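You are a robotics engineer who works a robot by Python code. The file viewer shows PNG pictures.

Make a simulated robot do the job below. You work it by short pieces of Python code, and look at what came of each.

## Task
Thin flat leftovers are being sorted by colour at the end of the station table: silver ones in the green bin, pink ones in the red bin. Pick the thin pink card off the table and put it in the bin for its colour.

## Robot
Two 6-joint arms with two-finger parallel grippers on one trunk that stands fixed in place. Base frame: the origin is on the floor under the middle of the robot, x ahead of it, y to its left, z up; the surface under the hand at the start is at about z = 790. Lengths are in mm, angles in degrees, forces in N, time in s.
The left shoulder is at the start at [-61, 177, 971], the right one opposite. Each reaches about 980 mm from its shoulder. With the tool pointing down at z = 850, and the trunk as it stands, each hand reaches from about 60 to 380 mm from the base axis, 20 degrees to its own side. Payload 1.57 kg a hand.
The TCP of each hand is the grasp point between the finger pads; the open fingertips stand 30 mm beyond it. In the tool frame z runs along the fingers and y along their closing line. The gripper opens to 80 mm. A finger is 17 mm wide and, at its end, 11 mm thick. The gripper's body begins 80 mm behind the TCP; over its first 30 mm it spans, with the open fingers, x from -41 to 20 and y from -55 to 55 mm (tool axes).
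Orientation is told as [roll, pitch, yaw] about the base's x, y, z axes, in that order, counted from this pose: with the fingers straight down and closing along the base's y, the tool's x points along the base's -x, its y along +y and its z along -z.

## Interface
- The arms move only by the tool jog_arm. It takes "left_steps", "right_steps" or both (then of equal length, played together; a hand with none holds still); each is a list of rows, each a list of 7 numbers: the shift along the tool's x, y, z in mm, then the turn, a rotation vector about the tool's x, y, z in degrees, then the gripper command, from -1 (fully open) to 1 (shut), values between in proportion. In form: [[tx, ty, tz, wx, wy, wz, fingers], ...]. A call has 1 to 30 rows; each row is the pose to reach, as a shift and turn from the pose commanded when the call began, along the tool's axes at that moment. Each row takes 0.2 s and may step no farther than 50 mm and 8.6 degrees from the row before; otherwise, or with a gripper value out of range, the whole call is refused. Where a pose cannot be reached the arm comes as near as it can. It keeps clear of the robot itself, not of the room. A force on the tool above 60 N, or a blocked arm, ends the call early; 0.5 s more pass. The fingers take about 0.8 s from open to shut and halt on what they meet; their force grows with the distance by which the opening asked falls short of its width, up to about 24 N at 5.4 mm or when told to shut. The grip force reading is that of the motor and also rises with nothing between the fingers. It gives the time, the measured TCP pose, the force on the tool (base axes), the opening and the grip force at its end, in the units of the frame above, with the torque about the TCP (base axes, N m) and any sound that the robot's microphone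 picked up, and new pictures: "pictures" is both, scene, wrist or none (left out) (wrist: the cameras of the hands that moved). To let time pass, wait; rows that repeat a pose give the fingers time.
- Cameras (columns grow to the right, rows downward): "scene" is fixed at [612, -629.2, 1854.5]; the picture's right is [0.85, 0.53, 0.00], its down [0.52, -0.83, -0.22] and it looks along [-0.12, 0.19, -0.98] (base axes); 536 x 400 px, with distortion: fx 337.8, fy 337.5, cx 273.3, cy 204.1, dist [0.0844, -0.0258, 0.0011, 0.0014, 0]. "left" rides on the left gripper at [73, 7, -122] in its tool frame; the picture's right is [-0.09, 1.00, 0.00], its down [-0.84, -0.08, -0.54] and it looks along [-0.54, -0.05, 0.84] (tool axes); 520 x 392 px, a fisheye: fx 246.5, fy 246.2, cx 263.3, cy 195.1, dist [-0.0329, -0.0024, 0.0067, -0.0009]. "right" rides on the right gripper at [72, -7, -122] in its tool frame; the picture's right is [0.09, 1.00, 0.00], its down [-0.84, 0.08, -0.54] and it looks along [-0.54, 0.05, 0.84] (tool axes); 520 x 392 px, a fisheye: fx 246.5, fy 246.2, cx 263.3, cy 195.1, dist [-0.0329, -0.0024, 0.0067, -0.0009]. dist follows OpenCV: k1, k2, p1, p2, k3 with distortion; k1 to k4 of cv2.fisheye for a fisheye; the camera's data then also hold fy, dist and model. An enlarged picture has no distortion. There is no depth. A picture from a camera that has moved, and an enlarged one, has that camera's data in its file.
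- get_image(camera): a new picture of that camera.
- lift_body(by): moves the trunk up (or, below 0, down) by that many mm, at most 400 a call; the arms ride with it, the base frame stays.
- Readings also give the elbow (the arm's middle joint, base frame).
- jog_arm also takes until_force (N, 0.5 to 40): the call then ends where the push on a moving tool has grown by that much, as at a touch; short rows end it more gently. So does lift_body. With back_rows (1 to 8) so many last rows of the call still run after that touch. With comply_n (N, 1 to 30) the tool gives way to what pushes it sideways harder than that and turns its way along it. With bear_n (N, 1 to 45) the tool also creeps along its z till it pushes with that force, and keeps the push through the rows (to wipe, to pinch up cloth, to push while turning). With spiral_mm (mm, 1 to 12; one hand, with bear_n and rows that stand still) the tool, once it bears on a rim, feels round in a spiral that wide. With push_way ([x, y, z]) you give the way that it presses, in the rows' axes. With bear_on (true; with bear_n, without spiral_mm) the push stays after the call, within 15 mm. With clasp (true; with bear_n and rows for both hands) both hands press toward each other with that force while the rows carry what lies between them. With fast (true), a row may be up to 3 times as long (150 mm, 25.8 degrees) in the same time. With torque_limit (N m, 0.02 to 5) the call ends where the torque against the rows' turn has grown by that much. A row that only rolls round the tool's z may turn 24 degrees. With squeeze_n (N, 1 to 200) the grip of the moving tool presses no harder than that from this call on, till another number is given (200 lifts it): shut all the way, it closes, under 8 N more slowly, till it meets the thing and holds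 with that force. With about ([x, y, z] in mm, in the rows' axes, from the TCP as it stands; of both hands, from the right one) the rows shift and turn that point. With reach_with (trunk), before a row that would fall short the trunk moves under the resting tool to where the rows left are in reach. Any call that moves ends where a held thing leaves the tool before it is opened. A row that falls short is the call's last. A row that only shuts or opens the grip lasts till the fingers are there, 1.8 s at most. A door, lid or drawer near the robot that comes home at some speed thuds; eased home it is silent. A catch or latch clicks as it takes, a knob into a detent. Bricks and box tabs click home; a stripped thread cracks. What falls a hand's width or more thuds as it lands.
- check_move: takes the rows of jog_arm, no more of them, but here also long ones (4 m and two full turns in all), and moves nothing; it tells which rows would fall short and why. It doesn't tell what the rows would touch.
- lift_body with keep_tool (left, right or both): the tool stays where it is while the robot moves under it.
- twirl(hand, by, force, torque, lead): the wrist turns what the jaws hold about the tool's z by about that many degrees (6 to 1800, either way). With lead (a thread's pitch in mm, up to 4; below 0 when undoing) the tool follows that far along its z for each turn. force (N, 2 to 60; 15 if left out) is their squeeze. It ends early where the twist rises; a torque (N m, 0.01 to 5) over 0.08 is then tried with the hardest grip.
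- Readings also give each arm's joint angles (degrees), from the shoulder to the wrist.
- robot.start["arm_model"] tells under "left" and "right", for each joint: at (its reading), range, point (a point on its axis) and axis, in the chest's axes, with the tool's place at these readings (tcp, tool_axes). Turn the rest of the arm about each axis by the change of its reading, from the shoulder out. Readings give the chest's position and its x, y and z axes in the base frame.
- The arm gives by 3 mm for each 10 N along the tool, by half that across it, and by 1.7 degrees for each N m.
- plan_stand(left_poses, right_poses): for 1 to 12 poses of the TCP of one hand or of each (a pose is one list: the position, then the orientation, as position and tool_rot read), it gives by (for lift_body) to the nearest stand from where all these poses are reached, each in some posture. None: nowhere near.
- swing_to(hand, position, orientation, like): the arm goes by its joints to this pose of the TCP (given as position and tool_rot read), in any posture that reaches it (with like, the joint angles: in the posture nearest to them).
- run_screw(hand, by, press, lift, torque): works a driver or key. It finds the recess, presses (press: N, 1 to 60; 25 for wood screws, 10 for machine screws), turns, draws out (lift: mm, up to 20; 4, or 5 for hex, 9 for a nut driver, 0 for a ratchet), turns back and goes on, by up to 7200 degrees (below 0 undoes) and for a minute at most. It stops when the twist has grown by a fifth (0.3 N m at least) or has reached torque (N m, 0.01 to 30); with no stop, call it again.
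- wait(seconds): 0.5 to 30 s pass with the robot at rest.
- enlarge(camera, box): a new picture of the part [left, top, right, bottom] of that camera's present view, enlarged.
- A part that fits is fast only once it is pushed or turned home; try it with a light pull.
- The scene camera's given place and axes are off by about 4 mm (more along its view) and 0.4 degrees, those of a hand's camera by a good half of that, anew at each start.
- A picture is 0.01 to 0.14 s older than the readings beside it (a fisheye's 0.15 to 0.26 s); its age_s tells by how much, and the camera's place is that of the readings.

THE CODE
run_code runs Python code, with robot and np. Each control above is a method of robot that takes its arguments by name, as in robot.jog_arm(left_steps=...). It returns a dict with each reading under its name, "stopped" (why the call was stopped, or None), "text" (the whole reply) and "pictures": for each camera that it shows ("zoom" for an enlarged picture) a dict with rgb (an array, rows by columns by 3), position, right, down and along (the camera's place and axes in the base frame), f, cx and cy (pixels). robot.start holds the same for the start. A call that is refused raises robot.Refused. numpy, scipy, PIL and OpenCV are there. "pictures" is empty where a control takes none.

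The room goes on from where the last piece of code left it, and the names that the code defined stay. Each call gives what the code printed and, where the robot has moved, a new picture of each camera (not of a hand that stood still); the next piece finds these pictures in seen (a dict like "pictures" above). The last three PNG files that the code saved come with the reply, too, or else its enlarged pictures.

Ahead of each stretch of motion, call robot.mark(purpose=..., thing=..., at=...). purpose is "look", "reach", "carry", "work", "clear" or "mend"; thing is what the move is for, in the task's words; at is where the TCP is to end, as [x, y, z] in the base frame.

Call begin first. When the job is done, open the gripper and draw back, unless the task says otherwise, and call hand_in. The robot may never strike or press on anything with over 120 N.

Request:
begin()

```text
The code runs in /workdir/runs/start0.
time: 0.0
left_position: [407.4, -78.5, 1094.9]
left_tool_rot: [0.0, -0.1, 0.0]
left_ft_force: [0.3, -0.6, 0.5]
left_moment: [0.02, -0.02, -0.01]
left_opening: 80.3
left_gripper_force: 0.0
left_joint angles: [-32.1, 12.5, 0.0, 75.8, -4.8, 82.4, 32.4]
left_elbow: [56.1, 137.1, 1291.7]
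right_position: [355.7, -392.4, 1135.5]
right_tool_rot: [0.0, -0.1, 0.0]
right_ft_force: [-1.4, -0.3, -0.1]
right_moment: [0.02, 0.01, -0.03]
right_opening: 80.1
right_gripper_force: 0.1
right_joint angles: [31.6, 2.1, 0.0, 71.2, 4.8, 82.3, -31.9]
right_elbow: [2.8, -182.5, 1308.8]
trunk travel left (down, up): [-255.0, 73.0]
chest position: [-90.4, 0.6, 976.4]
chest axes: [[0.9876, 0.0002, -0.157], [-0.0002, 1.0, 0.0], [0.157, 0.0, 0.9876]]
at 0 s; pictures: scene, right, left
```

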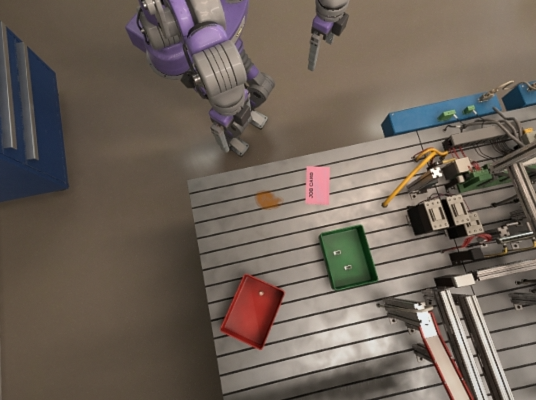

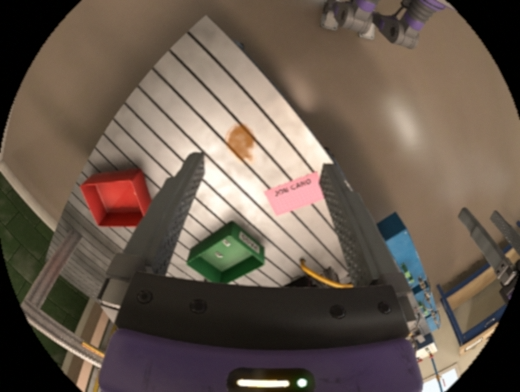

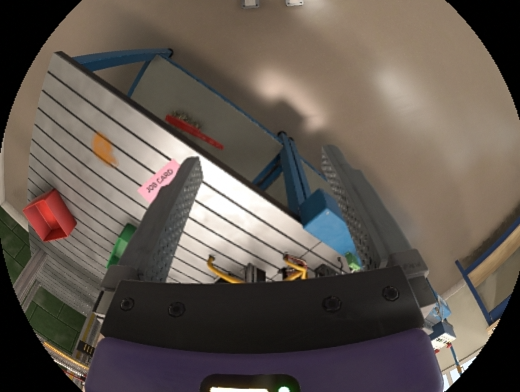

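```python
from PIL import Image
import cv2
s=robot.start
print(s.keys())
for k,p in s['pictures'].items():
    print(k,{a:b for a,b in p.items() if a!='rgb'})
print(s['arm_model'])
z1=robot.enlarge(camera='scene',box=[280,145,360,225])
z2=robot.enlarge(camera='scene',box=[180,140,420,380])
z3=robot.enlarge(camera='right',box=[245,140,355,235])
for z in (z1,z2,z3):
    print(z['text'],{a:b for a,b in z['pictures']['zoom'].items() if a!='rgb'}, z['pictures']['zoom']['rgb'].shape)
```

```text
dict_keys(['stopped', 'text', 'time', 'left_position', 'left_tool_rot', 'left_ft_force', 'left_moment', 'left_opening', 'left_gripper_force', 'left_joint angles', 'left_elbow', 'right_position', 'right_tool_rot', 'right_ft_force', 'right_moment', 'right_opening', 'right_gripper_force', 'right_joint angles', 'right_elbow', 'trunk travel left (down, up)', 'chest position', 'chest axes', 'pictures', 'arm_model'])
scene {'position': array([ 612. , -629.2, 1854.5]), 'right': array([0.8476, 0.5307, 0.    ]), 'down': array([ 0.5178, -0.8271, -0.2186]), 'along': array([-0.116 ,  0.1853, -0.9758]), 'f': 337.8, 'cx': 273.3, 'cy': 204.1, 'fy': 337.5, 'dist': array([ 0.0844, -0.0258,  0.0011,  0.0014,  0.    ]), 'model': 'radial', 'age_s': 0.027}
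right {'position': array([ 282.9, -399. , 1256.6]), 'right': array([-0.0918,  0.9958, -0.002 ]), 'down': array([0.8374, 0.0783, 0.541 ]), 'along': array([ 0.5389,  0.0479, -0.841 ]), 'f': 246.5, 'cx': 263.3, 'cy': 195.1, 'fy': 246.2, 'dist': array([-0.0329, -0.0024,  0.0067, -0.0009]), 'model': 'fisheye', 'age_s': 0.224}
left {'position': array([ 334. ,  -70.8, 1214.9]), 'right': array([0.0905, 0.9959, 0.0015]), 'down': array([ 0.8361, -0.0768,  0.5431]), 'along': array([ 0.541 , -0.0478, -0.8397]), 'f': 246.5, 'cx': 263.3, 'cy': 195.1, 'fy': 246.2, 'dist': array([-0.0329, -0.0024,  0.0067, -0.0009]), 'model': 'fisheye', 'age_s': 0.158}
{'left': {'at': [-32.08, 12.48, 0.0, 75.8, -4.83, 82.35, 32.41], 'range': [[-129.0, 129.0], [-52.0, 84.0], [0.0, 0.0], [28.0, 167.0], [-164.0, 164.0], [-115.0, 115.0], [-172.0, 172.0]], 'point': [[30.0, 176.6, -161.9], [30.0, 176.6, 0.0], [48.9, 164.7, 100.5], [92.9, 137.2, 335.1], [353.1, -26.0, 412.8], [437.8, -79.1, 412.8], [448.0, -79.1, 348.6]], 'axis': [[0.0, 0.0, 1.0], [0.0, 0.0, 0.0], [0.0, 0.0, 0.0], [0.0, 0.0, 0.0], [-0.8473, 0.5311, 0.0], [0.5292, 0.8443, 0.0842], [-0.157, 0.0, 0.9876]], 'slides': [False, False, False, False, False, False, False], 'tcp': [472.4, -79.1, 195.5], 'tool_axes': [[-0.9876, -0.0002, -0.157], [-0.0002, 1.0, 0.0], [0.157, 0.0, -0.9876]]}, 'right': {'at': [31.55, 2.1, 0.0, 71.25, 4.76, 82.31, -31.88], 'range': [[-129.0, 129.0], [-52.0, 84.0], [0.0, 0.0], [28.0, 167.0], [-164.0, 164.0], [-115.0, 115.0], [-172.0, 172.0]], 'point': [[30.0, -176.6, -161.9], [30.0, -176.6, 0.0], [33.2, -178.5, 102.9], [40.7, -183.1, 343.0], [296.4, -340.1, 444.8], [381.6, -392.4, 444.8], [391.8, -392.4, 380.6]], 'axis': [[0.0, 0.0, -1.0], [0.0, 0.0, 0.0], [0.0, 0.0, 0.0], [0.0, 0.0, 0.0], [0.8522, -0.5233, 0.0], [0.5215, 0.8492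, 0.0829], [0.1571, 0.0, -0.9876]], 'slides': [False, False, False, False, False, False, False], 'tcp': [416.1, -392.4, 227.5], 'tool_axes': [[-0.9876, -0.0002, -0.1571], [-0.0002, 1.0, 0.0], [0.1571, 0.0, -0.9876]]}}
4.95 times; it has an f, cx and cy of its own {'position': array([ 612. , -629.2, 1854.5]), 'right': array([0.8476, 0.5307, 0.    ]), 'down': array([ 0.5178, -0.8271, -0.2186]), 'along': array([-0.116 ,  0.1853, -0.9758]), 'f': 1671.6, 'cx': 38.2, 'cy': 292.1, 'age_s': 0.027} (396, 536, 3)
1.68 times; it has an f, cx and cy of its own {'position': array([ 612. , -629.2, 1854.5]), 'right': array([0.8476, 0.5307, 0.    ]), 'down': array([ 0.5178, -0.8271, -0.2186]), 'along': array([-0.116 ,  0.1853, -0.9758]), 'f': 565.9, 'cx': 224.8, 'cy': 107.1, 'age_s': 0.027} (396, 536, 3)
4.43 times; it has an f, cx and cy of its own {'position': array([ 282.9, -399. , 1256.6]), 'right': array([-0.0918,  0.9958, -0.002 ]), 'down': array([0.8374, 0.0783, 0.541 ]), 'along': array([ 0.5389,  0.0479, -0.841 ]), 'f': 1091.3, 'cx': 82.8, 'cy': 296.8, 'age_s': 0.224} (520, 520, 3)
at 0 s; pictures: 002_zoom.png, 003_zoom.png, 004_zoom.png
```

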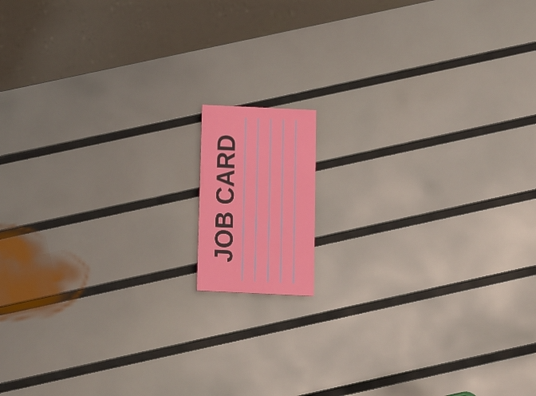

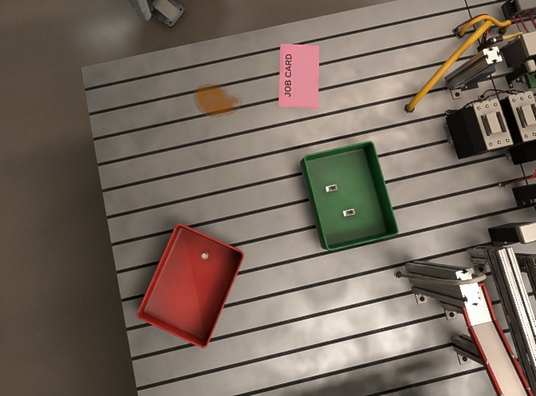

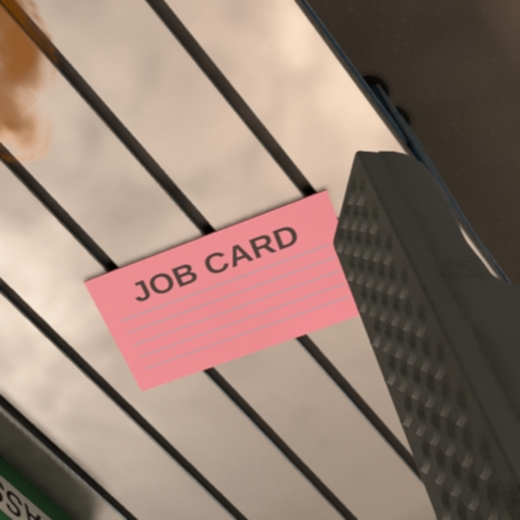

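```python
np.set_printoptions(precision=1,suppress=True)
def ray(p,u,v):
    if p.get('model')=='fisheye':
        K=np.array([[p['f'],0,p['cx']],[0,p['fy'],p['cy']],[0,0,1]])
        x,y=cv2.fisheye.undistortPoints(np.array([[[u,v]]],float),K,np.array(p['dist']))[0,0]
    elif p.get('model')=='radial':
        K=np.array([[p['f'],0,p['cx']],[0,p['fy'],p['cy']],[0,0,1]])
        x,y=cv2.undistortPoints(np.array([[[u,v]]],float),K,np.array(p['dist']))[0,0]
    else:
        x=(u-p['cx'])/p['f'];y=(v-p['cy'])/p['f']
    d=p['right']*x+p['down']*y+p['along']
    return np.array(p['position']),d/np.linalg.norm(d)
def onz(p,u,v,z):
    o,d=ray(p,u,v);return o+d*(z-o[2])/d[2]
def tri(*rs):
    A=np.zeros((3,3));b=np.zeros(3)
    for o,d in rs:
        M=np.eye(3)-np.outer(d,d);A+=M;b+=M@o
    x=np.linalg.solve(A,b)
    return x,[round(float(np.linalg.norm(np.cross(x-o,d))),1) for o,d in rs]
Z1,Z2,Z3=[z['pictures']['zoom'] for z in (z1,z2,z3)]
for a,b in [((202.5,105),(327,190)),((197,290.5),(84,282)),((313.5,295.5),(143,390))]:
    print(tri(ray(Z1,*a),ray(Z3,*b)))
for z in (790,):
    C=[onz(Z1,*a,z) for a in [(202.5,105),(197,290.5),(313.5,295.5),(316,110)]]
    print(C,[np.linalg.norm(C[i]-C[i-1]) for i in range(4)])
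    print('edge',onz(Z1,0,91,z),onz(Z1,432,0,z),onz(Z2,82,67,z))
    print('edge r',onz(Z3,296,0,z),onz(Z3,408,152,z))
z4=robot.enlarge(camera='left',box=[40,30,240,230])
z5=robot.enlarge(camera='left',box=[170,90,370,290])
z6=robot.enlarge(camera='scene',box=[205,265,300,360])
```

```text
(array([ 510.6, -261. ,  790.4]), [0.9, 0.9])
(array([ 572.6, -372.1,  791.1]), [0.7, 0.7])
(array([ 638.8, -334.1,  789.6]), [0.5, 0.5])
[array([ 510.6, -259.9,  790. ]), array([ 572.7, -371.1,  790. ]), array([ 638.9, -333.7,  790. ]), array([ 576.7, -222.6,  790. ])] [np.float64(75.93217834743437), np.float64(127.43497705981977), np.float64(76.00075920560897), np.float64(127.25880100686052)]
edge [ 390.4 -323.5  790. ] [ 604.3 -112.8  790. ] [ 205.7 -507.3  790. ]
edge r [ 421.3 -294.6  790. ] [ 487.5 -228.2  790. ]
at 0 s; pictures: 005_zoom.png, 006_zoom.png, 007_zoom.png
```

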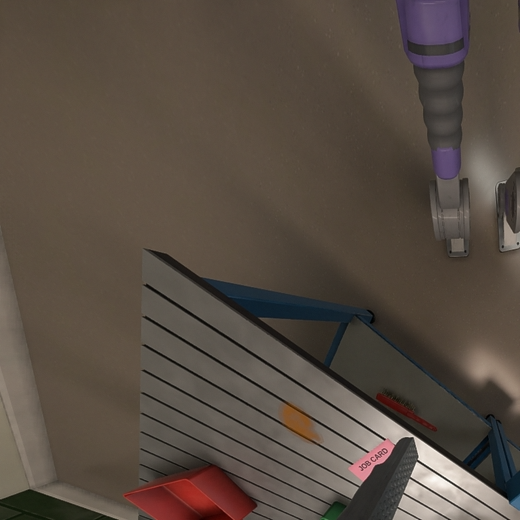

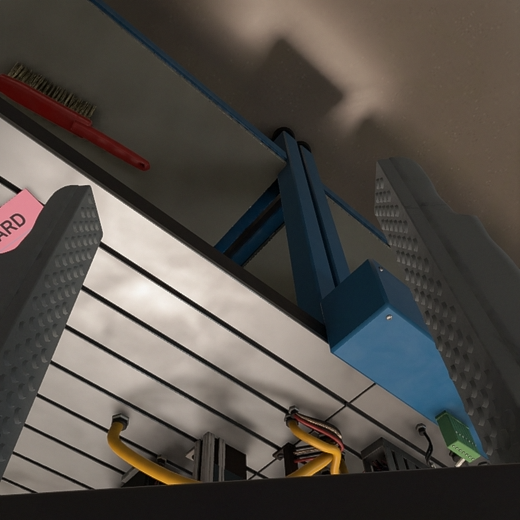

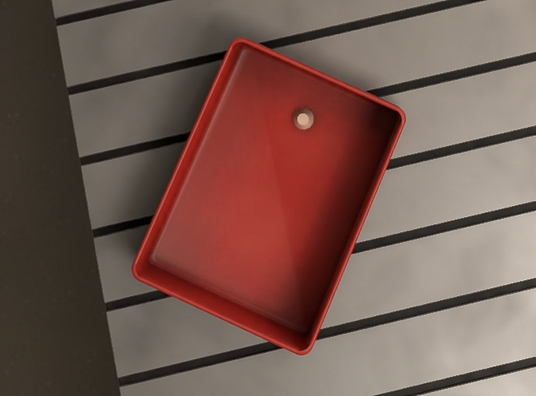

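```python
z7=robot.enlarge(camera='right',box=[70,155,160,240])
z8=robot.enlarge(camera='left',box=[120,125,210,215])
z9=robot.enlarge(camera='left',box=[10,175,90,255])
Z4,Z5,Z6,Z7,Z8,Z9=[z['pictures']['zoom'] for z in (z4,z5,z6,z7,z8,z9)]
```

```text
at 0 s; pictures: 008_zoom.png, 009_zoom.png, 010_zoom.png
```

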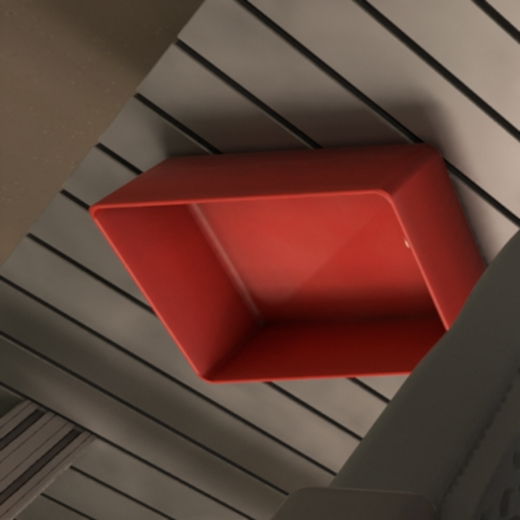

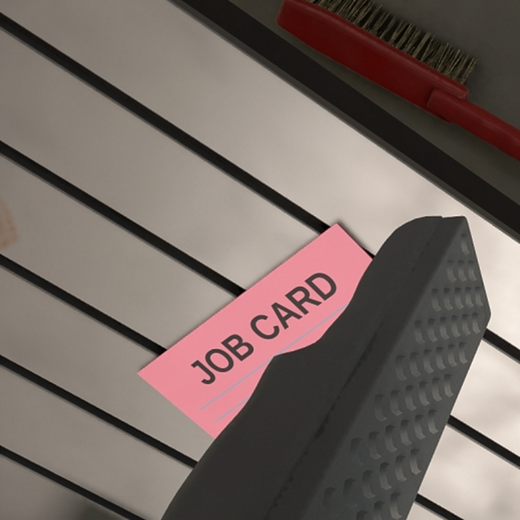

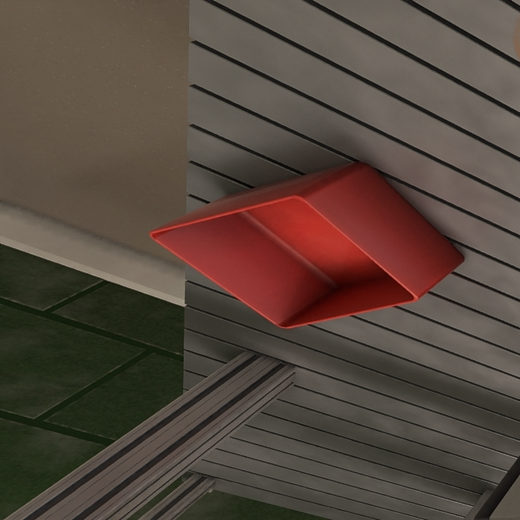

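```python
B=[]
for a,b,c in [((237,39),(390,191),(299,196)),((132,273),(89,208),(150,235)),((305,355),(203,382),(280,328)),((407,113),None,(417,301))]:
    rs=[ray(Z6,*a),ray(Z9,*c)]+([ray(Z7,*b)] if b else [])
    t=tri(*rs);print(t);B.append(t[0])
B=np.array(B);print(B.mean(0),[np.linalg.norm(B[i]-B[i-1]) for i in range(4)])
print('bottom',onz(Z7,438,143,790),onz(Z7,168,156,790),onz(Z9,363,161,790),onz(Z9,466,258,790))
print('inner bottom',onz(Z6,246,52,793),onz(Z6,153,260,793),onz(Z6,305,330,793),onz(Z6,395,118,793),'thing',onz(Z6,302,119,795))
print('edge left cam',onz(Z8,172,0,790),onz(Z8,520,250,790), 'card',onz(Z8,337,223,790),onz(Z8,138,371,790))
print(tri(ray(Z1,202.5,105),ray(Z3,327,190),ray(Z8,337,223)),tri(ray(Z1,197,290.5),ray(Z3,84,282),ray(Z8,138,371)))
print('green',[onz(Z2,*a,860) for a in [(300,156),(372,141),(399,236),(324,251)]])
print('yellow',onz(Z2,410,108,790),'blue',onz(s['pictures']['scene'],385,137,800),onz(s['pictures']['scene'],388,113,830))
z10=robot.enlarge(camera='scene',box=[100,0,400,220])
z11=robot.enlarge(camera='right',box=[175,205,280,295])
z12=robot.enlarge(camera='right',box=[0,190,150,350])
```

```text
(array([ 532.2, -657.6,  851.4]), [2.1, 3.1, 2.2])
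(array([ 557.2, -820.7,  852.9]), [0.9, 1.7, 1.4])
(array([ 680.3, -802.9,  853. ]), [1.4, 2.5, 1.9])
(array([ 656.2, -639.1,  854.4]), [1.9, 1.9])
[ 606.5 -730.1  852.9] [np.float64(125.42180369698268), np.float64(164.9470432582576), np.float64(124.27823273957875), np.float64(165.58064507867545)]
bottom [ 533.7 -657.9  790. ] [ 557.6 -821.5  790. ] [ 531.5 -668.2  790. ] [ 655.4 -645.7  790. ]
inner bottom [ 540.2 -664.   793. ] [ 562.5 -817.5  793. ] [ 677.1 -799.9  793. ] [ 655.3 -646.2  793. ] thing [ 599.5 -681.9  795. ]
edge left cam [ 413.1 -298.1  790. ] [ 525.4 -190.6  790. ] card [ 506.3 -263.9  790. ] [ 568.8 -375.   790. ]
(array([ 508.7, -262.1,  791.9]), [2.6, 0.9, 3.2]) (array([ 570.8, -372.8,  792. ]), [2.4, 0.8, 3.1])
green [array([ 653.4, -444.9,  860. ]), array([ 748.3, -353.9,  860. ]), array([ 866.9, -473.8,  860. ]), array([ 770.4, -563.6,  860. ])]
yellow [ 788.9 -239.2  790. ] blue [678.6 -40.1 800. ] [645.   21.6 830. ]
at 0 s; pictures: 011_zoom.png, 012_zoom.png, 013_zoom.png
```

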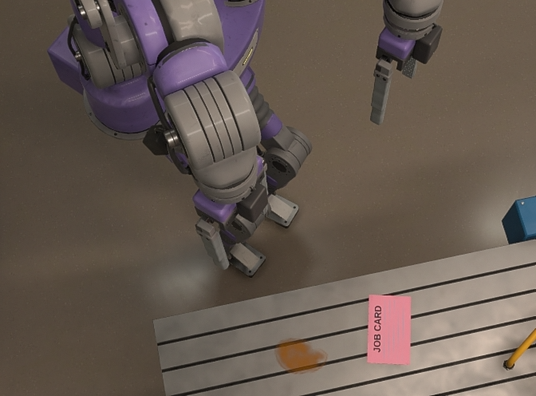

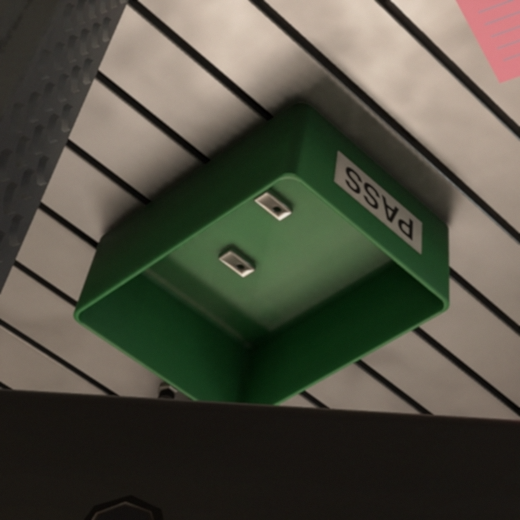

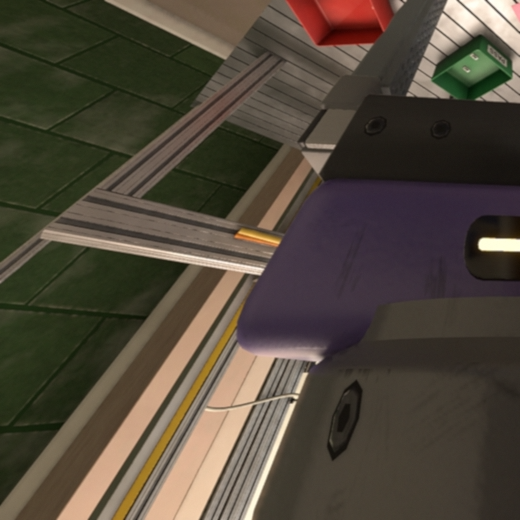

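```python
from scipy.spatial.transform import Rotation as Ro, Slerp
from scipy.optimize import least_squares
R0=np.diag([-1.,1,-1])
def R_of(rpy): return Ro.from_euler('xyz',rpy,degrees=True).as_matrix()@R0
def rpy_of(R): return Ro.from_matrix(R@R0.T).as_euler('xyz',degrees=True)
def rot(ax,deg): ax=np.array(ax,float);return Ro.from_rotvec(ax/np.linalg.norm(ax)*np.radians(deg)).as_matrix()
AM=s['arm_model']['right']
axs=np.array(AM['axis'],float);pts=np.array(AM['point'],float)
h=np.array([0.5233,0.8522,0]);axs[1]=h;axs[3]=-h
def fk(q,st=s):
    CA=np.array(st['chest axes']).T;cp=np.array(st['chest position'])
    R=np.eye(3);t=np.zeros(3);P=[]
    for i in range(7):
        P.append(cp+CA@(R@pts[i]+t))
        if i==2: continue
        Ri=rot(axs[i],q[i]-AM['at'][i]);ti=pts[i]-Ri@pts[i]
        t=R@ti+t;R=R@Ri
    return cp+CA@(R@np.array(AM['tcp'])+t),CA@R@np.array(AM['tool_axes']).T,np.array(P)
print(fk(AM['at']))
def ik(p,R,q0,st=s):
    idx=[0,1,3,4,5,6]
    def f(x):
        q=np.zeros(7);q[idx]=x;a,b,_=fk(q,st)
        return np.r_[a-p,300*Ro.from_matrix(b@R.T).as_rotvec()]
    r=least_squares(f,np.array(q0)[idx]);q=np.zeros(7);q[idx]=r.x
    return q,round(float(np.linalg.norm(r.fun)),1)
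C=np.array(C);cc=C.mean(0);ca=(C[1]+C[2]-C[0]-C[3]);ca/=np.linalg.norm(ca)
e0=np.array([390.4,-323.5,790]);et=np.array([604.3-205.7,-112.8+507.3,0]);et/=np.linalg.norm(et);n=np.array([-et[1],et[0],0])
print(cc,ca*100,n*100,(cc-e0)@n)
yaw=np.degrees(np.arctan2(et[1],et[0]))
Rs=R_of([0,0,yaw]);P=cc+15*ca
Rp=np.c_[-et,[0,0,-1],-n]
cc2=cc+n*90
pg=cc2-ca*((e0-cc2)@n+25)/(-ca@n)+n*13
print(P,pg,rpy_of(Rp))
q=AM['at']
for p,R in [(P+[0,0,30],Rs),(P+n*90+[0,0,30],Rs)]:
    q,e=ik(p,R,q);print(q,e)
sl=Slerp([0,1],Ro.from_matrix([Rs,Rp]))
for t in np.linspace(0,1,10):
    q,e=ik((P+n*90+[0,0,60])*(1-t)+t*(pg+n*50),sl(t).as_matrix(),q);print(q,e,fk(q)[2][[3,5]].ravel())
q,e=ik(pg,Rp,q);print('pinch',q,e,fk(q)[2][[3,5]].ravel())
ba=(B[1]+B[2]-B[0]-B[3]);ba[2]=0;ba/=np.linalg.norm(ba);bc=B.mean(0);bl=np.array([-ba[1],ba[0],0])
dy=np.degrees(np.arctan2(ba[1],ba[0])-np.arctan2(ca[1],ca[0]))
for tilt in (45,):
    Rb=rot(bl,tilt)@rot([0,0,1],dy)@Rp
    far_t=Rp.T@(cc2+ca*63.5-pg)
    pb=np.r_[(bc+ba*62)[:2],797]-Rb@far_t
    print(pb,Rb[:,2]*100,far_t)
    sl=Slerp([0,1],Ro.from_matrix([Rp,Rb]))
    for t in np.linspace(0,1,10):
        q,e=ik((pg+[0,0,80])*(1-t)+t*(pb+[0,0,80]),sl(t).as_matrix(),q);print(q,e)
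    q,e=ik(pb,Rb,q);print(q,e)
print(robot.plan_stand(right_poses=[list(map(float,np.r_[p,rpy_of(R)])) for p,R in [(P+[0,0,30],Rs),(P+n*90+[0,0,30],Rs),(pg+n*50,Rp),(pg,Rp),(pb+[0,0,80],Rb),(pb,Rb)]])['text'])
```

```text
(array([ 356.3, -391.7, 1135.8]), array([[-1., -0.,  0.],
       [-0.,  1.,  0.],
       [-0.,  0., -1.]]), array([[ -86.2, -176. ,  811.8],
       [ -60.7, -176. ,  971.7],
       [ -41.4, -177.9, 1072.8],
       [   3.7, -182.5, 1308.8],
       [ 272.2, -339.4, 1369.1],
       [ 356.4, -391.7, 1355.8],
       [ 356.4, -391.7, 1290.8]]))
[ 574.7 -296.8  790. ] [ 48.8 -87.3   0. ] [-70.3  71.1   0. ] -110.7139461133569
[ 582.1 -309.9  790. ] [ 479.1 -182.2  790. ] [-90.    0.   44.7]
[ 12.1  43.    0.   86.3   2.3  55.3 -58. ] 0.0
[  7.1  30.9   0.   66.5   1.5  47.5 -52.7] 0.0
[  7.2  28.6   0.   67.6   1.4  50.8 -52.7] 0.0 [ 147.6 -196.4 1243.7  518.8 -245.9 1070. ]
[  3.5  23.6   0.   58.3  -9.6  39.5 -41. ] 0.0 [ 123.8 -184.2 1261.   483.6 -207.7 1060. ]
[ -0.6  20.    0.   50.2 -28.6  31.1 -20.8] 0.0 [ 105.5 -174.6 1272.   449.2 -170.4 1043.4]
[ -5.1  18.    0.   43.4 -56.1  28.6   8.5] 0.0 [  94.9 -166.5 1277.4  416.5 -134.6 1020.5]
[ -9.7  18.    0.   37.9 -81.4  33.5  36.3] 0.0 [  93.7 -158.1 1277.7  386.  -101.3  991.9]
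[-14.1  20.    0.   34.  -96.7  43.4  54.9] 0.0 [ 102.2 -147.3 1272.4  358.7  -71.   958.1]
[ -18.3   24.     0.    31.7 -104.6   55.5   66.7] 0.0 [ 119.1 -132.3 1260.7  334.9  -44.3  920. ]
[ -21.8   29.6    0.    31.1 -108.1   68.2   74.8] 0.0 [ 141.5 -113.1 1241.7  315.2  -21.8  878.6]
[ -24.5   36.4    0.    32.1 -109.2   80.7   80.8] 0.0 [ 165.8  -91.3 1215.3  299.9   -3.7  834.9]
[ -26.4   43.9    0.    34.6 -108.8   92.7   85.5] 0.0 [ 188.7  -70.1 1182.3  289.2    9.7  790. ]
pinch [ -20.2   44.5    0.    37.6 -114.9   90.5   83.8] 0.0 [ 200.7  -93.  1178.   324.4  -25.8  790. ]
[ 599.3 -705.5  884.3] [ 36.5 -63.4 -68.1] [ 29.6   0.  119.9]
[ -20.7   31.5    0.    32.7 -114.2   87.3   76.3] 0.0
[ -13.3   27.     0.    32.2 -117.6   79.    75.9] 0.0
[  -5.6   23.7    0.    33.4 -120.3   69.8   74.8] 0.0
[   1.9   21.8    0.    36.6 -121.9   59.9   73. ] 0.0
[   9.    21.6    0.    41.8 -121.6   49.7   70. ] 0.0
[  15.6   23.1    0.    48.9 -118.4   39.6   64.8] 0.0
[  21.5   26.4    0.    58.  -109.8   30.2   54.7] 0.0
[ 26.7  31.4   0.   69.6 -90.7  23.   34.6] 0.0
[ 31.3  38.6   0.   84.5 -58.5  21.7   1.9] 0.0
[ 35.3  49.7   0.  105.9 -29.7  29.9 -27.3] 0.0
[ 34.7  53.3   0.  100.9 -40.5  23.1 -15.1] 0.0
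by: None
at 0 s; pictures: scene
```

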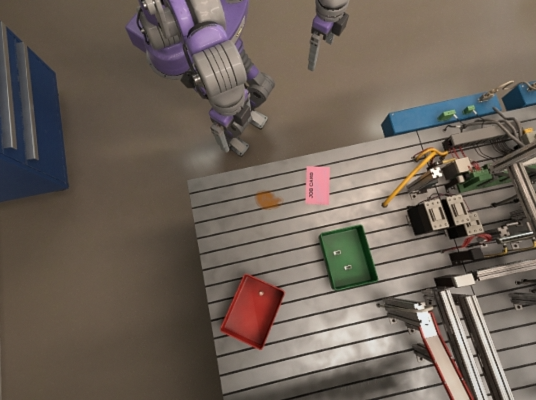

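```python
def fk(q,st=s):
    CA=np.array(st['chest axes']).T;cp=np.array(st['chest position'])
    a=np.radians(q);r=np.array([np.cos(a[0]),-np.sin(a[0]),0]);z=np.array([0,0,1.])
    sh=pts[1];el=sh+343.2*(np.sin(a[1])*r+np.cos(a[1])*z);w0=el+316.8*(np.sin(a[3])*r+np.cos(a[3])*z);w=w0+100*r
    R=np.eye(3)
    for i in (0,4,5,6): R=R@rot(axs[i],q[i]-AM['at'][i])
    R=R@np.array(AM['tool_axes']).T
    return cp+CA@(w+220*R[:,2]),CA@R,np.array([cp+CA@x for x in (sh,sh,sh,el,w0,w,w)])
print(fk(AM['at'])[0])
q=AM['at']
for nm,p,R in [('press',P+[0,0,30],Rs),('slid',P+n*90+[0,0,30],Rs),('pre',pg+n*50,Rp),('pinch',pg,Rp),('over',pb+[0,0,80],Rb),('bin',pb,Rb)]:
    q,e=ik(p,R,q);print(nm,q,e,fk(q)[2][[3,4,5]].ravel(),robot.plan_stand(right_poses=[list(map(float,np.r_[p,rpy_of(R)]))])['text'])
def row(p0,Ra,p,R,g):
    return [float(x) for x in np.r_[Ra.T@(np.array(p)-p0),np.degrees(Ro.from_matrix(Ra.T@R).as_rotvec()),g]]
p0=np.array(s['right_position']);Ra=R_of(s['right_tool_rot'])
L=[(P+[0,0,60],Rs),(P+[0,0,30],Rs),(P+n*90+[0,0,30],Rs),(P+n*90+[0,0,70],Rs),(pg+n*50,Rp),(pg,Rp),(pg+[0,0,100],Rp),(pb+[0,0,80],Rb),(pb,Rb)]
print(robot.check_move(right_steps=[row(p0,Ra,p,R,1) for p,R in L])['text'])
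```

```text
[ 356.4 -391.8 1135.8]
press [ 12.1  42.7   0.  105.3   1.9  81.2 -57. ] 0.0 [ 203.6 -224.8 1185.   485.5 -288.9 1055.4  582.  -309.9 1040. ] by: 0.0
slid [  7.1  31.4   0.  115.1   1.1  81.  -51.9] 0.0 [ 160.7 -198.1 1233.   420.7 -233.6 1055.6  518.7 -246.  1040. ] by: 0.0
pre [-26.4  56.3   0.  174.2 -96.7  72.2   8.5] 0.0 [ 221.6  -49.1 1119.8  200.7  -34.8  804.1  289.2    9.7  790. ] by: -100.0
pinch [-20.2  55.7   0.  170.5 -96.9  66.    9.3] 0.0 [ 232.4  -78.3 1121.   231.7  -60.3  804.7  324.4  -25.9  790. ] by: -100.0
over [ 35.3  48.6   0.   89.1 -21.8  41.6 -36.9] 0.0 [ 182.4 -325.  1162.7  438.4 -508.2 1127.   518.9 -566.  1114.2] by: 0.0
bin [ 34.7  52.6   0.  100.1 -22.5  41.8 -36.1] 0.0 [ 193.3 -331.4 1142.2  437.8 -509.  1047.1  518.9 -566.  1034.2] by: 0.0
right hand would fall short: row 5, 6, 7, 8 (row 5: the arm would meet the other arm; short by 110.0 mm and 71.0 degrees; another posture of the arm reaches the last pose; with reach_with the robot looks for a place from which the rows are in reach)
at 0 s; pictures: scene
```

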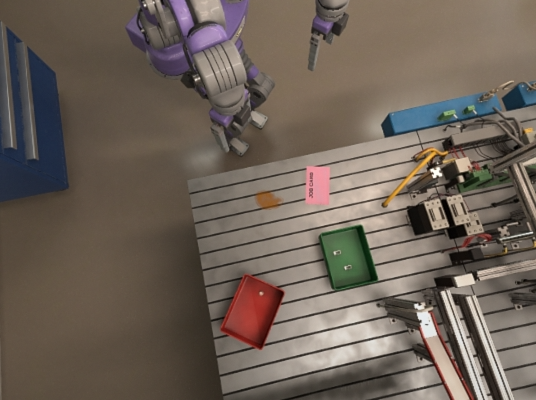

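```python
def Rpinch(hd):
    z=np.array([np.cos(np.radians(hd)),np.sin(np.radians(hd)),0]);y=np.array([0,0,-1.]);return np.c_[np.cross(y,z),y,z]
lp0=np.array(s['left_position']);lR0=R_of(s['left_tool_rot'])
chd=np.degrees(np.arctan2(ca[1],ca[0]))
for sd,nm in ((n*90,'normal'),(-ca*93,'along')):
  cc2=cc+sd
  for hd in (-52,-56,chd):
    Rp=Rpinch(hd);Rs=R_of([0,0,hd+90])
    pg=cc2-ca*45-Rp[:,2]*14
    Rb=rot(bl,45)@rot([0,0,1],-76-chd)@Rp
    far_t=Rp.T@(cc2+ca*63.5-pg)
    pb=np.r_[(bc+ba*62)[:2],797]-Rb@far_t
    L=[(P+[0,0,60],Rs),(P+[0,0,30],Rs),(P+sd+[0,0,30],Rs),(P+sd+[0,0,60],Rs),(pg-Rp[:,2]*55,Rp),(pg,Rp),(pg+[0,0,130],Rp),(pb+[0,0,80],Rb),(pb,Rb)]
    print(nm,hd,pg)
    q=AM['at']
    for i,(p,R) in enumerate(L):
        q,e=ik(p,R,q)
        if i>=4:print('   ',q,e)
    print(robot.check_move(right_steps=[row(p0,Ra,p,R,1) for p,R in L],left_steps=[row(lp0,lR0,[440,190,1095],R_of([0,0,25]),-1)]*len(L))['text'])
```

```text
normal -52 [ 480.8 -182.6  790. ]
    [-27.9  56.5   0.  168.6 -95.6  80.3   8.1] 0.0
    [-21.2  56.    0.  166.1 -95.8  73.6   8.8] 0.0
    [-22.2  32.8   0.  150.5 -95.8  74.6   8.7] 0.0
    [ 35.7  47.7   0.   90.1 -22.6  42.4 -36.6] 0.0
    [ 35.1  51.9   0.  101.  -23.2  42.7 -35.7] 0.0
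right hand would fall short: row 5 (row 5: joint 3 at its end (1 is at the shoulder); short by 5.0 mm and 3.0 degrees; another posture of the arm reaches the last pose; with reach_with the robot looks for a place from which the rows are in reach)
normal -56 [ 481.6 -182.   790. ]
    [-28.3  56.8   0.  165.2 -95.1  84.7   8. ] 0.0
    [-21.7  56.4   0.  163.4 -95.1  78.1   8.6] 0.0
    [-22.7  34.    0.  148.4 -95.1  79.    8.5] 0.0
    [ 34.6  50.2   0.   87.2 -26.8  46.1 -32.9] 0.0
    [ 34.1  53.8   0.   98.4 -27.3  46.4 -32.1] 0.0
every row is in reach
normal -60.78144639263131 [ 482.6 -181.4  790. ]
    [-28.5  57.5   0.  161.1 -94.4  89.6   7.9] 0.0
    [-22.1  57.    0.  160.1 -94.4  83.2   8.4] 0.0
    [-23.   35.4   0.  145.9 -94.4  84.2   8.4] 0.0
    [ 33.5  54.2   0.   82.9 -31.1  50.8 -29.3] 0.0
    [ 32.9  56.9   0.   94.8 -31.4  51.1 -28.7] 0.0
every row is in reach
along -52 [ 498.7 -165.4  790. ]
    [-28.8  57.    0.  164.5 -95.6  81.2   8. ] 0.0
    [-22.3  56.6   0.  162.2 -95.7  74.8   8.7] 0.0
    [-23.3  34.5   0.  147.5 -95.7  75.7   8.6] 0.0
    [ 35.7  47.7   0.   90.1 -22.6  42.4 -36.6] 0.0
    [ 35.1  51.9   0.  101.  -23.2  42.7 -35.7] 0.0
every row is in reach
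along -56 [ 499.5 -164.8  790. ]
    [-29.1  57.5   0.  161.1 -95.1  85.4   7.9] 0.0
    [-22.8  57.2   0.  159.5 -95.1  79.2   8.5] 0.0
    [-23.7  35.8   0.  145.4 -95.1  80.1   8.4] 0.0
    [ 34.6  50.2   0.   87.2 -26.8  46.1 -32.9] 0.0
    [ 34.1  53.8   0.   98.4 -27.3  46.4 -32.1] 0.0
every row is in reach
along -60.78144639263131 [ 500.5 -164.2  790. ]
    [-29.2  58.5   0.  157.1 -94.4  90.3   7.9] 0.0
    [-23.1  58.    0.  156.3 -94.4  84.3   8.3] 0.0
    [-24.1  37.4   0.  142.8 -94.4  85.2   8.3] 0.0
    [ 33.5  54.2   0.   82.9 -31.1  50.8 -29.3] 0.0
    [ 32.9  56.9   0.   94.8 -31.4  51.1 -28.7] 0.0
every row is in reach
at 0 s; pictures: scene
```

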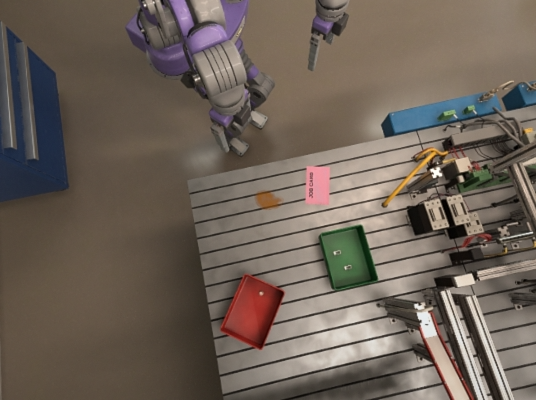

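```python
hd=-57;Rp=Rpinch(hd);Rs=R_of([0,0,hd+90]);sd=-ca*93;cc2=cc+sd;pg=cc2-ca*45-Rp[:,2]*14
def ease(N):
    t=np.arange(1,N+1)/N
    return t*t*(3-2*t)
def bez(Ps,t):
    Ps=[np.array(p,float) for p in Ps]
    while len(Ps)>1: Ps=[a*(1-t)+b*t for a,b in zip(Ps,Ps[1:])]
    return Ps[0]
def slerp(A,Bm,t): return A@Ro.from_rotvec(Ro.from_matrix(A.T@Bm).as_rotvec()*t).as_matrix()
def pose(r,h='right'): return np.array(r[h+'_position'],float),R_of(r[h+'_tool_rot'])
def steps(rows):
    a=np.vstack([np.zeros(7),rows]);d=np.diff(a,axis=0)
    return np.linalg.norm(d[:,:3],axis=1).max(),np.linalg.norm(d[:,3:6],axis=1).max()
lt=np.array([450,150,1095.]);lRt=R_of([0,0,25])
L=[(P+[0,0,60],Rs),(P+[0,0,30],Rs),(P+sd+[0,0,30],Rs),(P+sd+[0,0,60],Rs),(pg-Rp[:,2]*70,Rp),(pg,Rp),(pg+[0,0,130],Rp)]
chk=robot.check_move(right_steps=[row(p0,Ra,p,R,1) for p,R in L],left_steps=[row(lp0,lR0,lt-[0,40,0],lRt,-1)]*len(L))['text'];print(chk)
tgt=P+[0,0,30+14]
rr=[row(p0,Ra,bez([p0,tgt+[0,0,110],tgt],t),slerp(Ra,Rs,t),min(1,-1+3*t)) for t in ease(17)]
ll=[row(lp0,lR0,bez([lp0,lt],t),slerp(lR0,lRt,t),-1) for t in ease(17)]
print(steps(rr),steps(ll));chk2=robot.check_move(right_steps=rr,left_steps=ll)['text'];print(chk2)
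if 'every row' in chk and 'every row' in chk2:
    robot.mark(purpose='reach',thing='thin pink card',at=[float(x) for x in P+[0,0,30]])
    r=robot.jog_arm(right_steps=rr,left_steps=ll);print(r['text'])
```

```text
every row is in reach
(np.float64(38.494373562156795), np.float64(2.9084192514136493)) (np.float64(20.485503327173785), np.float64(2.2033554287265336))
every row is in reach
time: 3.9
left_position: [449.1, 147.7, 1094.7]
left_tool_rot: [0.2, 0.1, 25.0]
left_ft_force: [-0.2, -0.9, -0.4]
left_moment: [0.01, -0.02, -0.03]
left_opening: 80.3
left_gripper_force: 0.1
left_joint angles: [-3.6, 7.6, 0.0, 75.4, -0.7, 81.2, 28.6]
left_elbow: [37.5, 174.6, 1301.0]
right_position: [580.8, -308.4, 833.4]
right_tool_rot: [-0.1, 0.2, 32.9]
right_ft_force: [-0.5, 0.4, 0.3]
right_moment: [-0.03, -0.01, 0.01]
right_opening: 0.0
right_gripper_force: 19.0
right_joint angles: [11.9, 41.7, 0.0, 103.6, 1.7, 81.2, -45.0]
right_elbow: [199.3, -226.6, 1189.7]
left joints allow a turn about the tool's z of: [200.0, -140.0]
right joints allow a turn about the tool's z of: [210.0, -120.0]
trunk travel left (down, up): [-255.0, 73.0]
chest position: [-90.5, 0.6, 976.4]
chest axes: [[0.9876, 0.0, -0.157], [0.0, 1.0, 0.0], [0.157, 0.0, 0.9876]]
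at 4 s; pictures: scene, right, left
```

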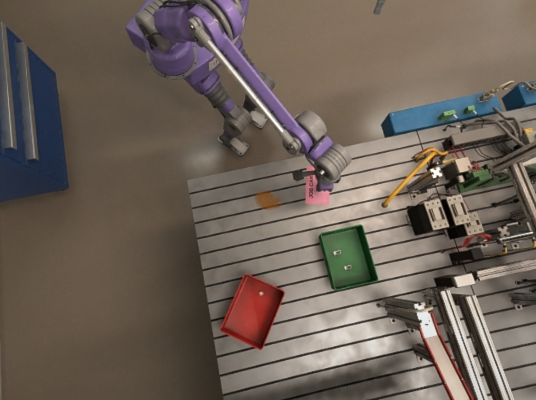

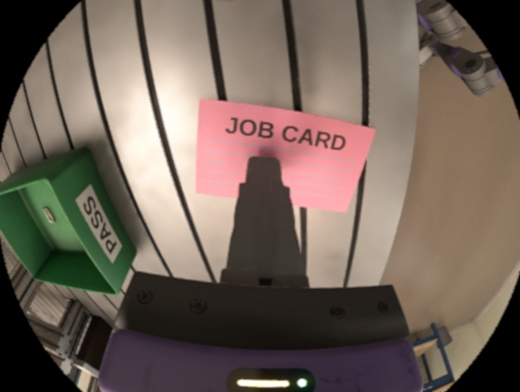

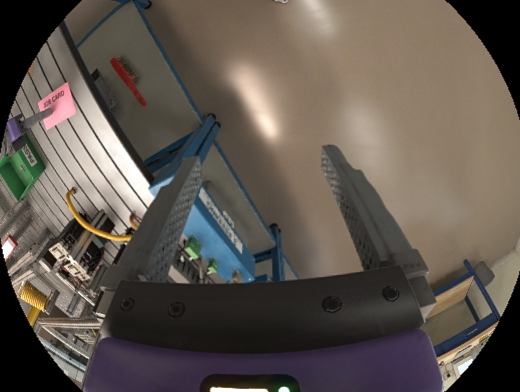

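```python
W=seen['right']
Cw=np.array([onz(W,*a,790) for a in [(375,129),(200,99),(196,193),(347,212)]]);print(Cw,[np.linalg.norm(Cw[i]-Cw[i-1]) for i in range(4)])
for a in [(419,50),(417,125),(404,200),(381,280)]:
    x=onz(W,*a,790);print(x,(x-e0)@n)
za=robot.enlarge(camera='right',box=[180,60,440,260])
zb=robot.enlarge(camera='left',box=[20,50,150,190])
```

```text
[[ 510.  -259.9  790. ]
 [ 572.9 -370.7  790. ]
 [ 639.4 -333.1  790. ]
 [ 575.8 -221.1  790. ]] [np.float64(76.44046761528607), np.float64(127.44415042941522), np.float64(76.41042102409553), np.float64(128.80102515038132)]
[ 437.4 -277.5  790. ] -0.3781451500288125
[ 480.1 -234.2  790. ] 0.3624411776959681
[ 531.5 -184.4  790. ] -0.3303538482700958
[ 614.9 -100.   790. ] 0.9716916827462819
at 4 s; pictures: 035_zoom.png, 036_zoom.png
```

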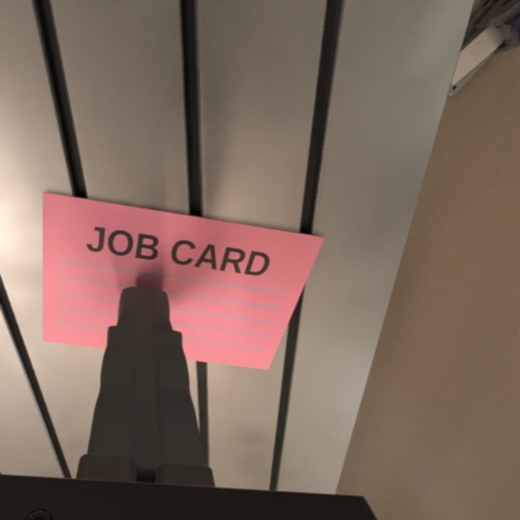

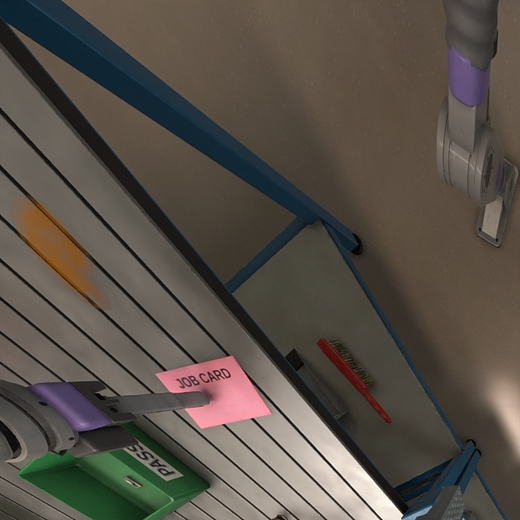

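```python
r=robot.jog_arm(right_steps=[[0,0,d,0,0,0,1] for d in (4,8,10.5,12,13.2,14.4,15.6,16.8,18)],until_force=3,pictures='none');print(r['text'])
```

```text
time: 5.5
left_position: [449.1, 147.5, 1094.7]
left_tool_rot: [0.2, 0.1, 25.0]
left_ft_force: [0.5, 0.6, -0.2]
left_moment: [-0.02, 0.04, -0.01]
left_opening: 80.3
left_gripper_force: 0.0
left_joint angles: [-3.7, 7.6, 0.0, 75.4, -0.7, 81.2, 28.7]
left_elbow: [37.5, 174.6, 1301.0]
right_position: [582.5, -308.7, 821.9]
right_tool_rot: [-0.1, 0.2, 32.9]
right_ft_force: [0.2, 0.1, 1.0]
right_moment: [-0.04, -0.02, 0.01]
right_opening: 0.0
right_gripper_force: 18.8
right_joint angles: [12.0, 42.6, 0.0, 104.8, 1.7, 81.2, -45.0]
right_elbow: [202.7, -225.0, 1186.6]
right joints allow a turn about the tool's z of: [210.0, -120.0]
trunk travel left (down, up): [-255.0, 73.0]
chest position: [-90.5, 0.6, 976.4]
chest axes: [[0.9876, 0.0, -0.157], [0.0, 1.0, 0.0], [0.157, 0.0, 0.9876]]
stopped in row 6 (right hand): the force on the tool changed by as much as was asked; the commanded pose now lies on the row's line, as far along as the tool got
at 6 s; pictures: scene, right
```

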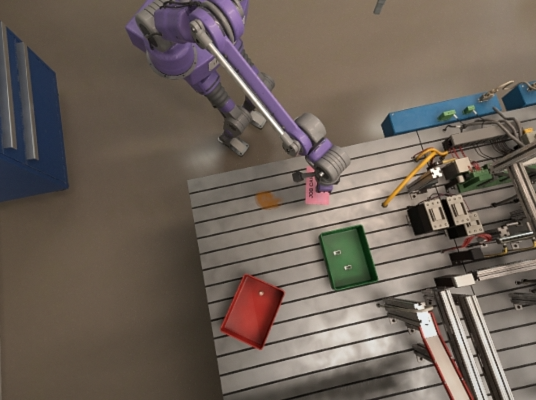

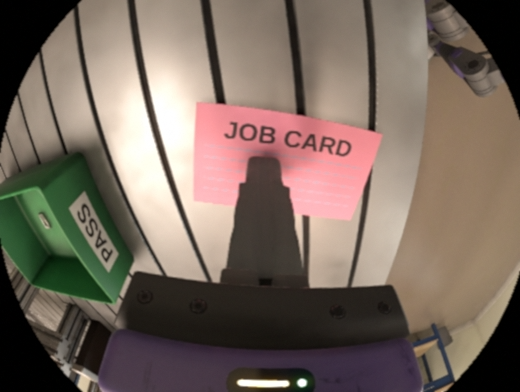

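```python
pt,Rt=pose(r);ztouch=pt[2]
robot.mark(purpose='work',thing='thin pink card',at=[float(x) for x in pt+sd])
rr=[row(pt,Rs,pt+sd*t,Rs,1) for t in np.r_[0,0,ease(14)]]
r=robot.jog_arm(right_steps=rr,bear_n=5,pictures='none');print(r['text'])
```

```text
time: 9.1
left_position: [448.9, 147.5, 1094.7]
left_tool_rot: [0.2, 0.1, 25.0]
left_ft_force: [0.7, -0.6, -0.7]
left_moment: [0.02, -0.05, 0.0]
left_opening: 80.3
left_gripper_force: 0.0
left_joint angles: [-3.7, 7.6, 0.0, 75.4, -0.7, 81.2, 28.7]
left_elbow: [37.5, 174.6, 1301.0]
right_position: [535.5, -229.4, 821.5]
right_tool_rot: [-0.2, 0.1, 32.9]
right_ft_force: [0.4, -0.4, 3.0]
right_moment: [-0.04, -0.01, 0.02]
right_opening: 0.0
right_gripper_force: 18.8
right_joint angles: [5.0, 33.4, 0.0, 112.7, 0.5, 81.0, -38.0]
right_elbow: [172.3, -189.9, 1222.3]
right joints allow a turn about the tool's z of: [210.0, -130.0]
trunk travel left (down, up): [-255.0, 73.0]
chest position: [-90.7, 0.6, 976.3]
chest axes: [[0.9876, 0.0, -0.1568], [0.0, 1.0, 0.0], [0.1568, 0.0, 0.9876]]
at 9 s; pictures: scene, right
```

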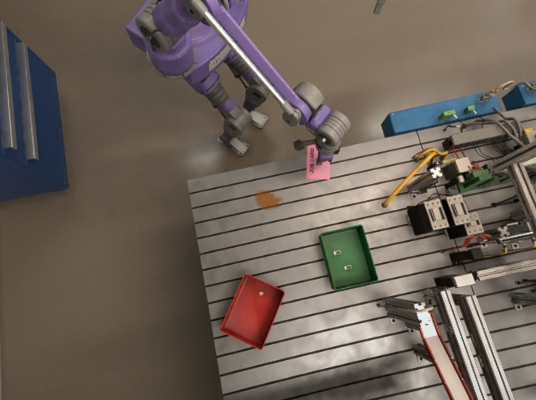

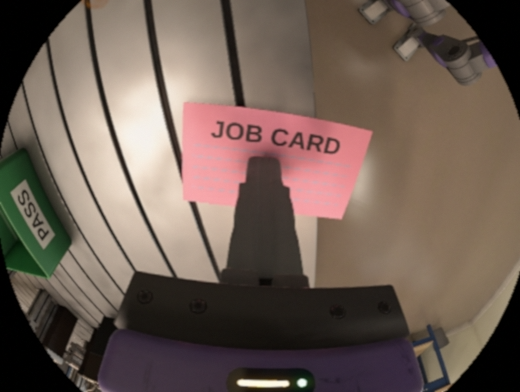

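```python
W=seen['right']
for z in (790,791.5):
    Cw=np.array([onz(W,*a,z) for a in [(372.5,131),(184,102),(183.5,200.5),(342.5,219)]]);print(Cw,[np.linalg.norm(Cw[i]-Cw[i-1]) for i in range(4)],(Cw-e0)@n,Cw.mean(0))
    for a in [(309,20),(315,100),(317,240),(316,270)]:
        x=onz(W,*a,z);print(x,(x-e0)@n)
za=robot.enlarge(camera='right',box=[170,60,400,260])
zb=robot.enlarge(camera='left',box=[30,50,140,170])
```

```text
[[ 467.9 -185.3  790. ]
 [ 532.4 -296.9  790. ]
 [ 600.  -258.3  790. ]
 [ 534.6 -145.9  790. ]] [np.float64(77.4807291182036), np.float64(128.90500847039843), np.float64(77.86773243228677), np.float64(130.01944577904635)] [  43.7  -81.  -101.1   24.8] [ 533.7 -221.6  790. ]
[ 442.2 -267.7  790. ] 3.2021940714462103
[ 480.2 -230.8  790. ] 2.707284538884551
[ 564.4 -146.5  790. ] 3.425467917513937
[ 593.7 -116.7  790. ] 3.9419816472775895
[[ 468.  -186.2  791.5]
 [ 531.9 -296.7  791.5]
 [ 598.8 -258.4  791.5]
 [ 534.  -147.1  791.5]] [np.float64(76.7294615443361), np.float64(127.65512151043974), np.float64(77.11271240223877), np.float64(128.7587530274719)] [  43.   -80.5 -100.3   24.3] [ 533.2 -222.1  791.5]
[ 442.6 -267.7  791.5] 2.9182663230988344
[ 480.2 -231.2  791.5] 2.428155525500601
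[ 563.6 -147.7  791.5] 3.1393752643888866
[ 592.6 -118.3  791.5] 3.6508807808710886
at 9 s; pictures: 041_zoom.png, 042_zoom.png
```

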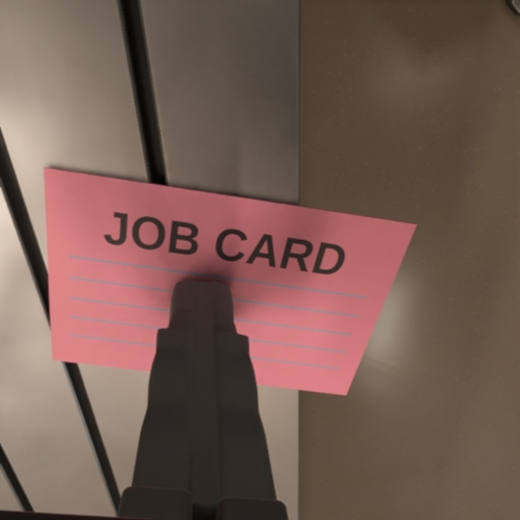

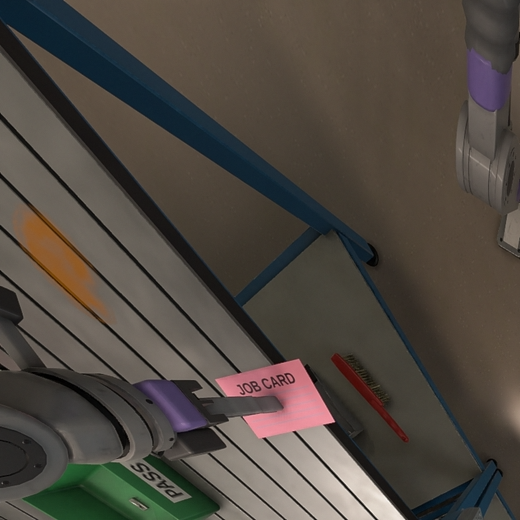

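```python
p1,R1=pose(r)
zc=p1[2]-30+0.3
cend=(Cw[0]+Cw[3])/2;cend[2]=zc
ca2=Cw[1]+Cw[2]-Cw[0]-Cw[3];ca2/=np.linalg.norm(ca2)
d=Rp[:,2];up=np.array([0,0,1.])
tip0=p1-30*up;tipE=cend-d*14
path=[];clr=[]
N=21
for t in ease(N):
    tr=np.clip((t-0.03)/0.9,0,1)
    R=slerp(R1,Rp,tr)
    tip=bez([tip0,tip0+up*60,tipE+up*65-d*12,tipE-d*22,tipE],t)
    op=36*np.clip((t-0.1)/0.5,0,1)
    path.append((tip-30*R[:,2],R,1-op/40))
    m=1e9
    for y in (op/2,op/2+11,-op/2,-op/2-11):
        x=tip+R[:,1]*y;so=-(x-cend)@d;hh=x[2]-zc
        m=min(m,hh if so<0 else np.hypot(so,hh))
    clr.append(m)
print(np.array(clr))
rr=[row(p1,R1,*a) for a in path];print(steps(rr))
q=r['right_joint angles']
for p,R,g in path[::4]:
    q,e=ik(p,R,q);print(q,e)
chk=robot.check_move(right_steps=rr)['text'];print(chk)
if 'every row' in chk and min(clr[3:])>10:
    robot.mark(purpose='reach',thing='thin pink card',at=[float(x) for x in cend-6*d])
    r=robot.jog_arm(right_steps=rr,pictures='none');print(r['text'])
```

```text
[ 1.2  5.6 11.5 18.2 24.7 29.9 32.9 33.1 30.3 26.2 25.3 26.1 26.4 27.
 27.2 26.9 26.  24.9 24.  23.1 22.8]
(np.float64(15.407925537266454), np.float64(7.121611005273013))
[  5.2  33.2   0.  112.9   0.6  81.  -38.1] 0.0
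[  0.3  26.5   0.  113.7  -9.9  74.9 -31.1] 0.0
[-13.7  21.6   0.  124.4 -38.5  71.7 -10.2] 0.0
[-26.3  35.5   0.  145.  -69.4  80.8   4.6] 0.0
[-28.4  55.    0.  158.9 -92.4  85.5   7.8] 0.0
[-27.6  57.3   0.  159.9 -94.9  85.    8. ] 0.0
every row is in reach
time: 13.4
left_position: [449.2, 147.5, 1094.7]
left_tool_rot: [0.2, 0.1, 25.0]
left_ft_force: [0.0, -0.3, 0.2]
left_moment: [0.0, 0.0, -0.03]
left_opening: 80.3
left_gripper_force: 0.1
left_joint angles: [-3.7, 7.6, 0.0, 75.4, -0.7, 81.2, 28.6]
left_elbow: [37.5, 174.6, 1301.0]
right_position: [476.9, -128.1, 791.5]
right_tool_rot: [-89.6, -0.1, 33.3]
right_ft_force: [-0.5, 0.4, 0.4]
right_moment: [0.0, -0.02, 0.01]
right_opening: 35.9
right_gripper_force: 0.0
right_joint angles: [-27.8, 56.8, 0.0, 159.6, -94.5, 84.8, 8.1]
right_elbow: [217.0, -44.9, 1118.4]
right joints allow a turn about the tool's z of: [160.0, -180.0]
trunk travel left (down, up): [-255.0, 73.0]
chest position: [-90.4, 0.6, 976.4]
chest axes: [[0.9876, 0.0, -0.157], [0.0, 1.0, 0.0], [0.157, 0.0, 0.9876]]
at 13 s; pictures: scene, right
```

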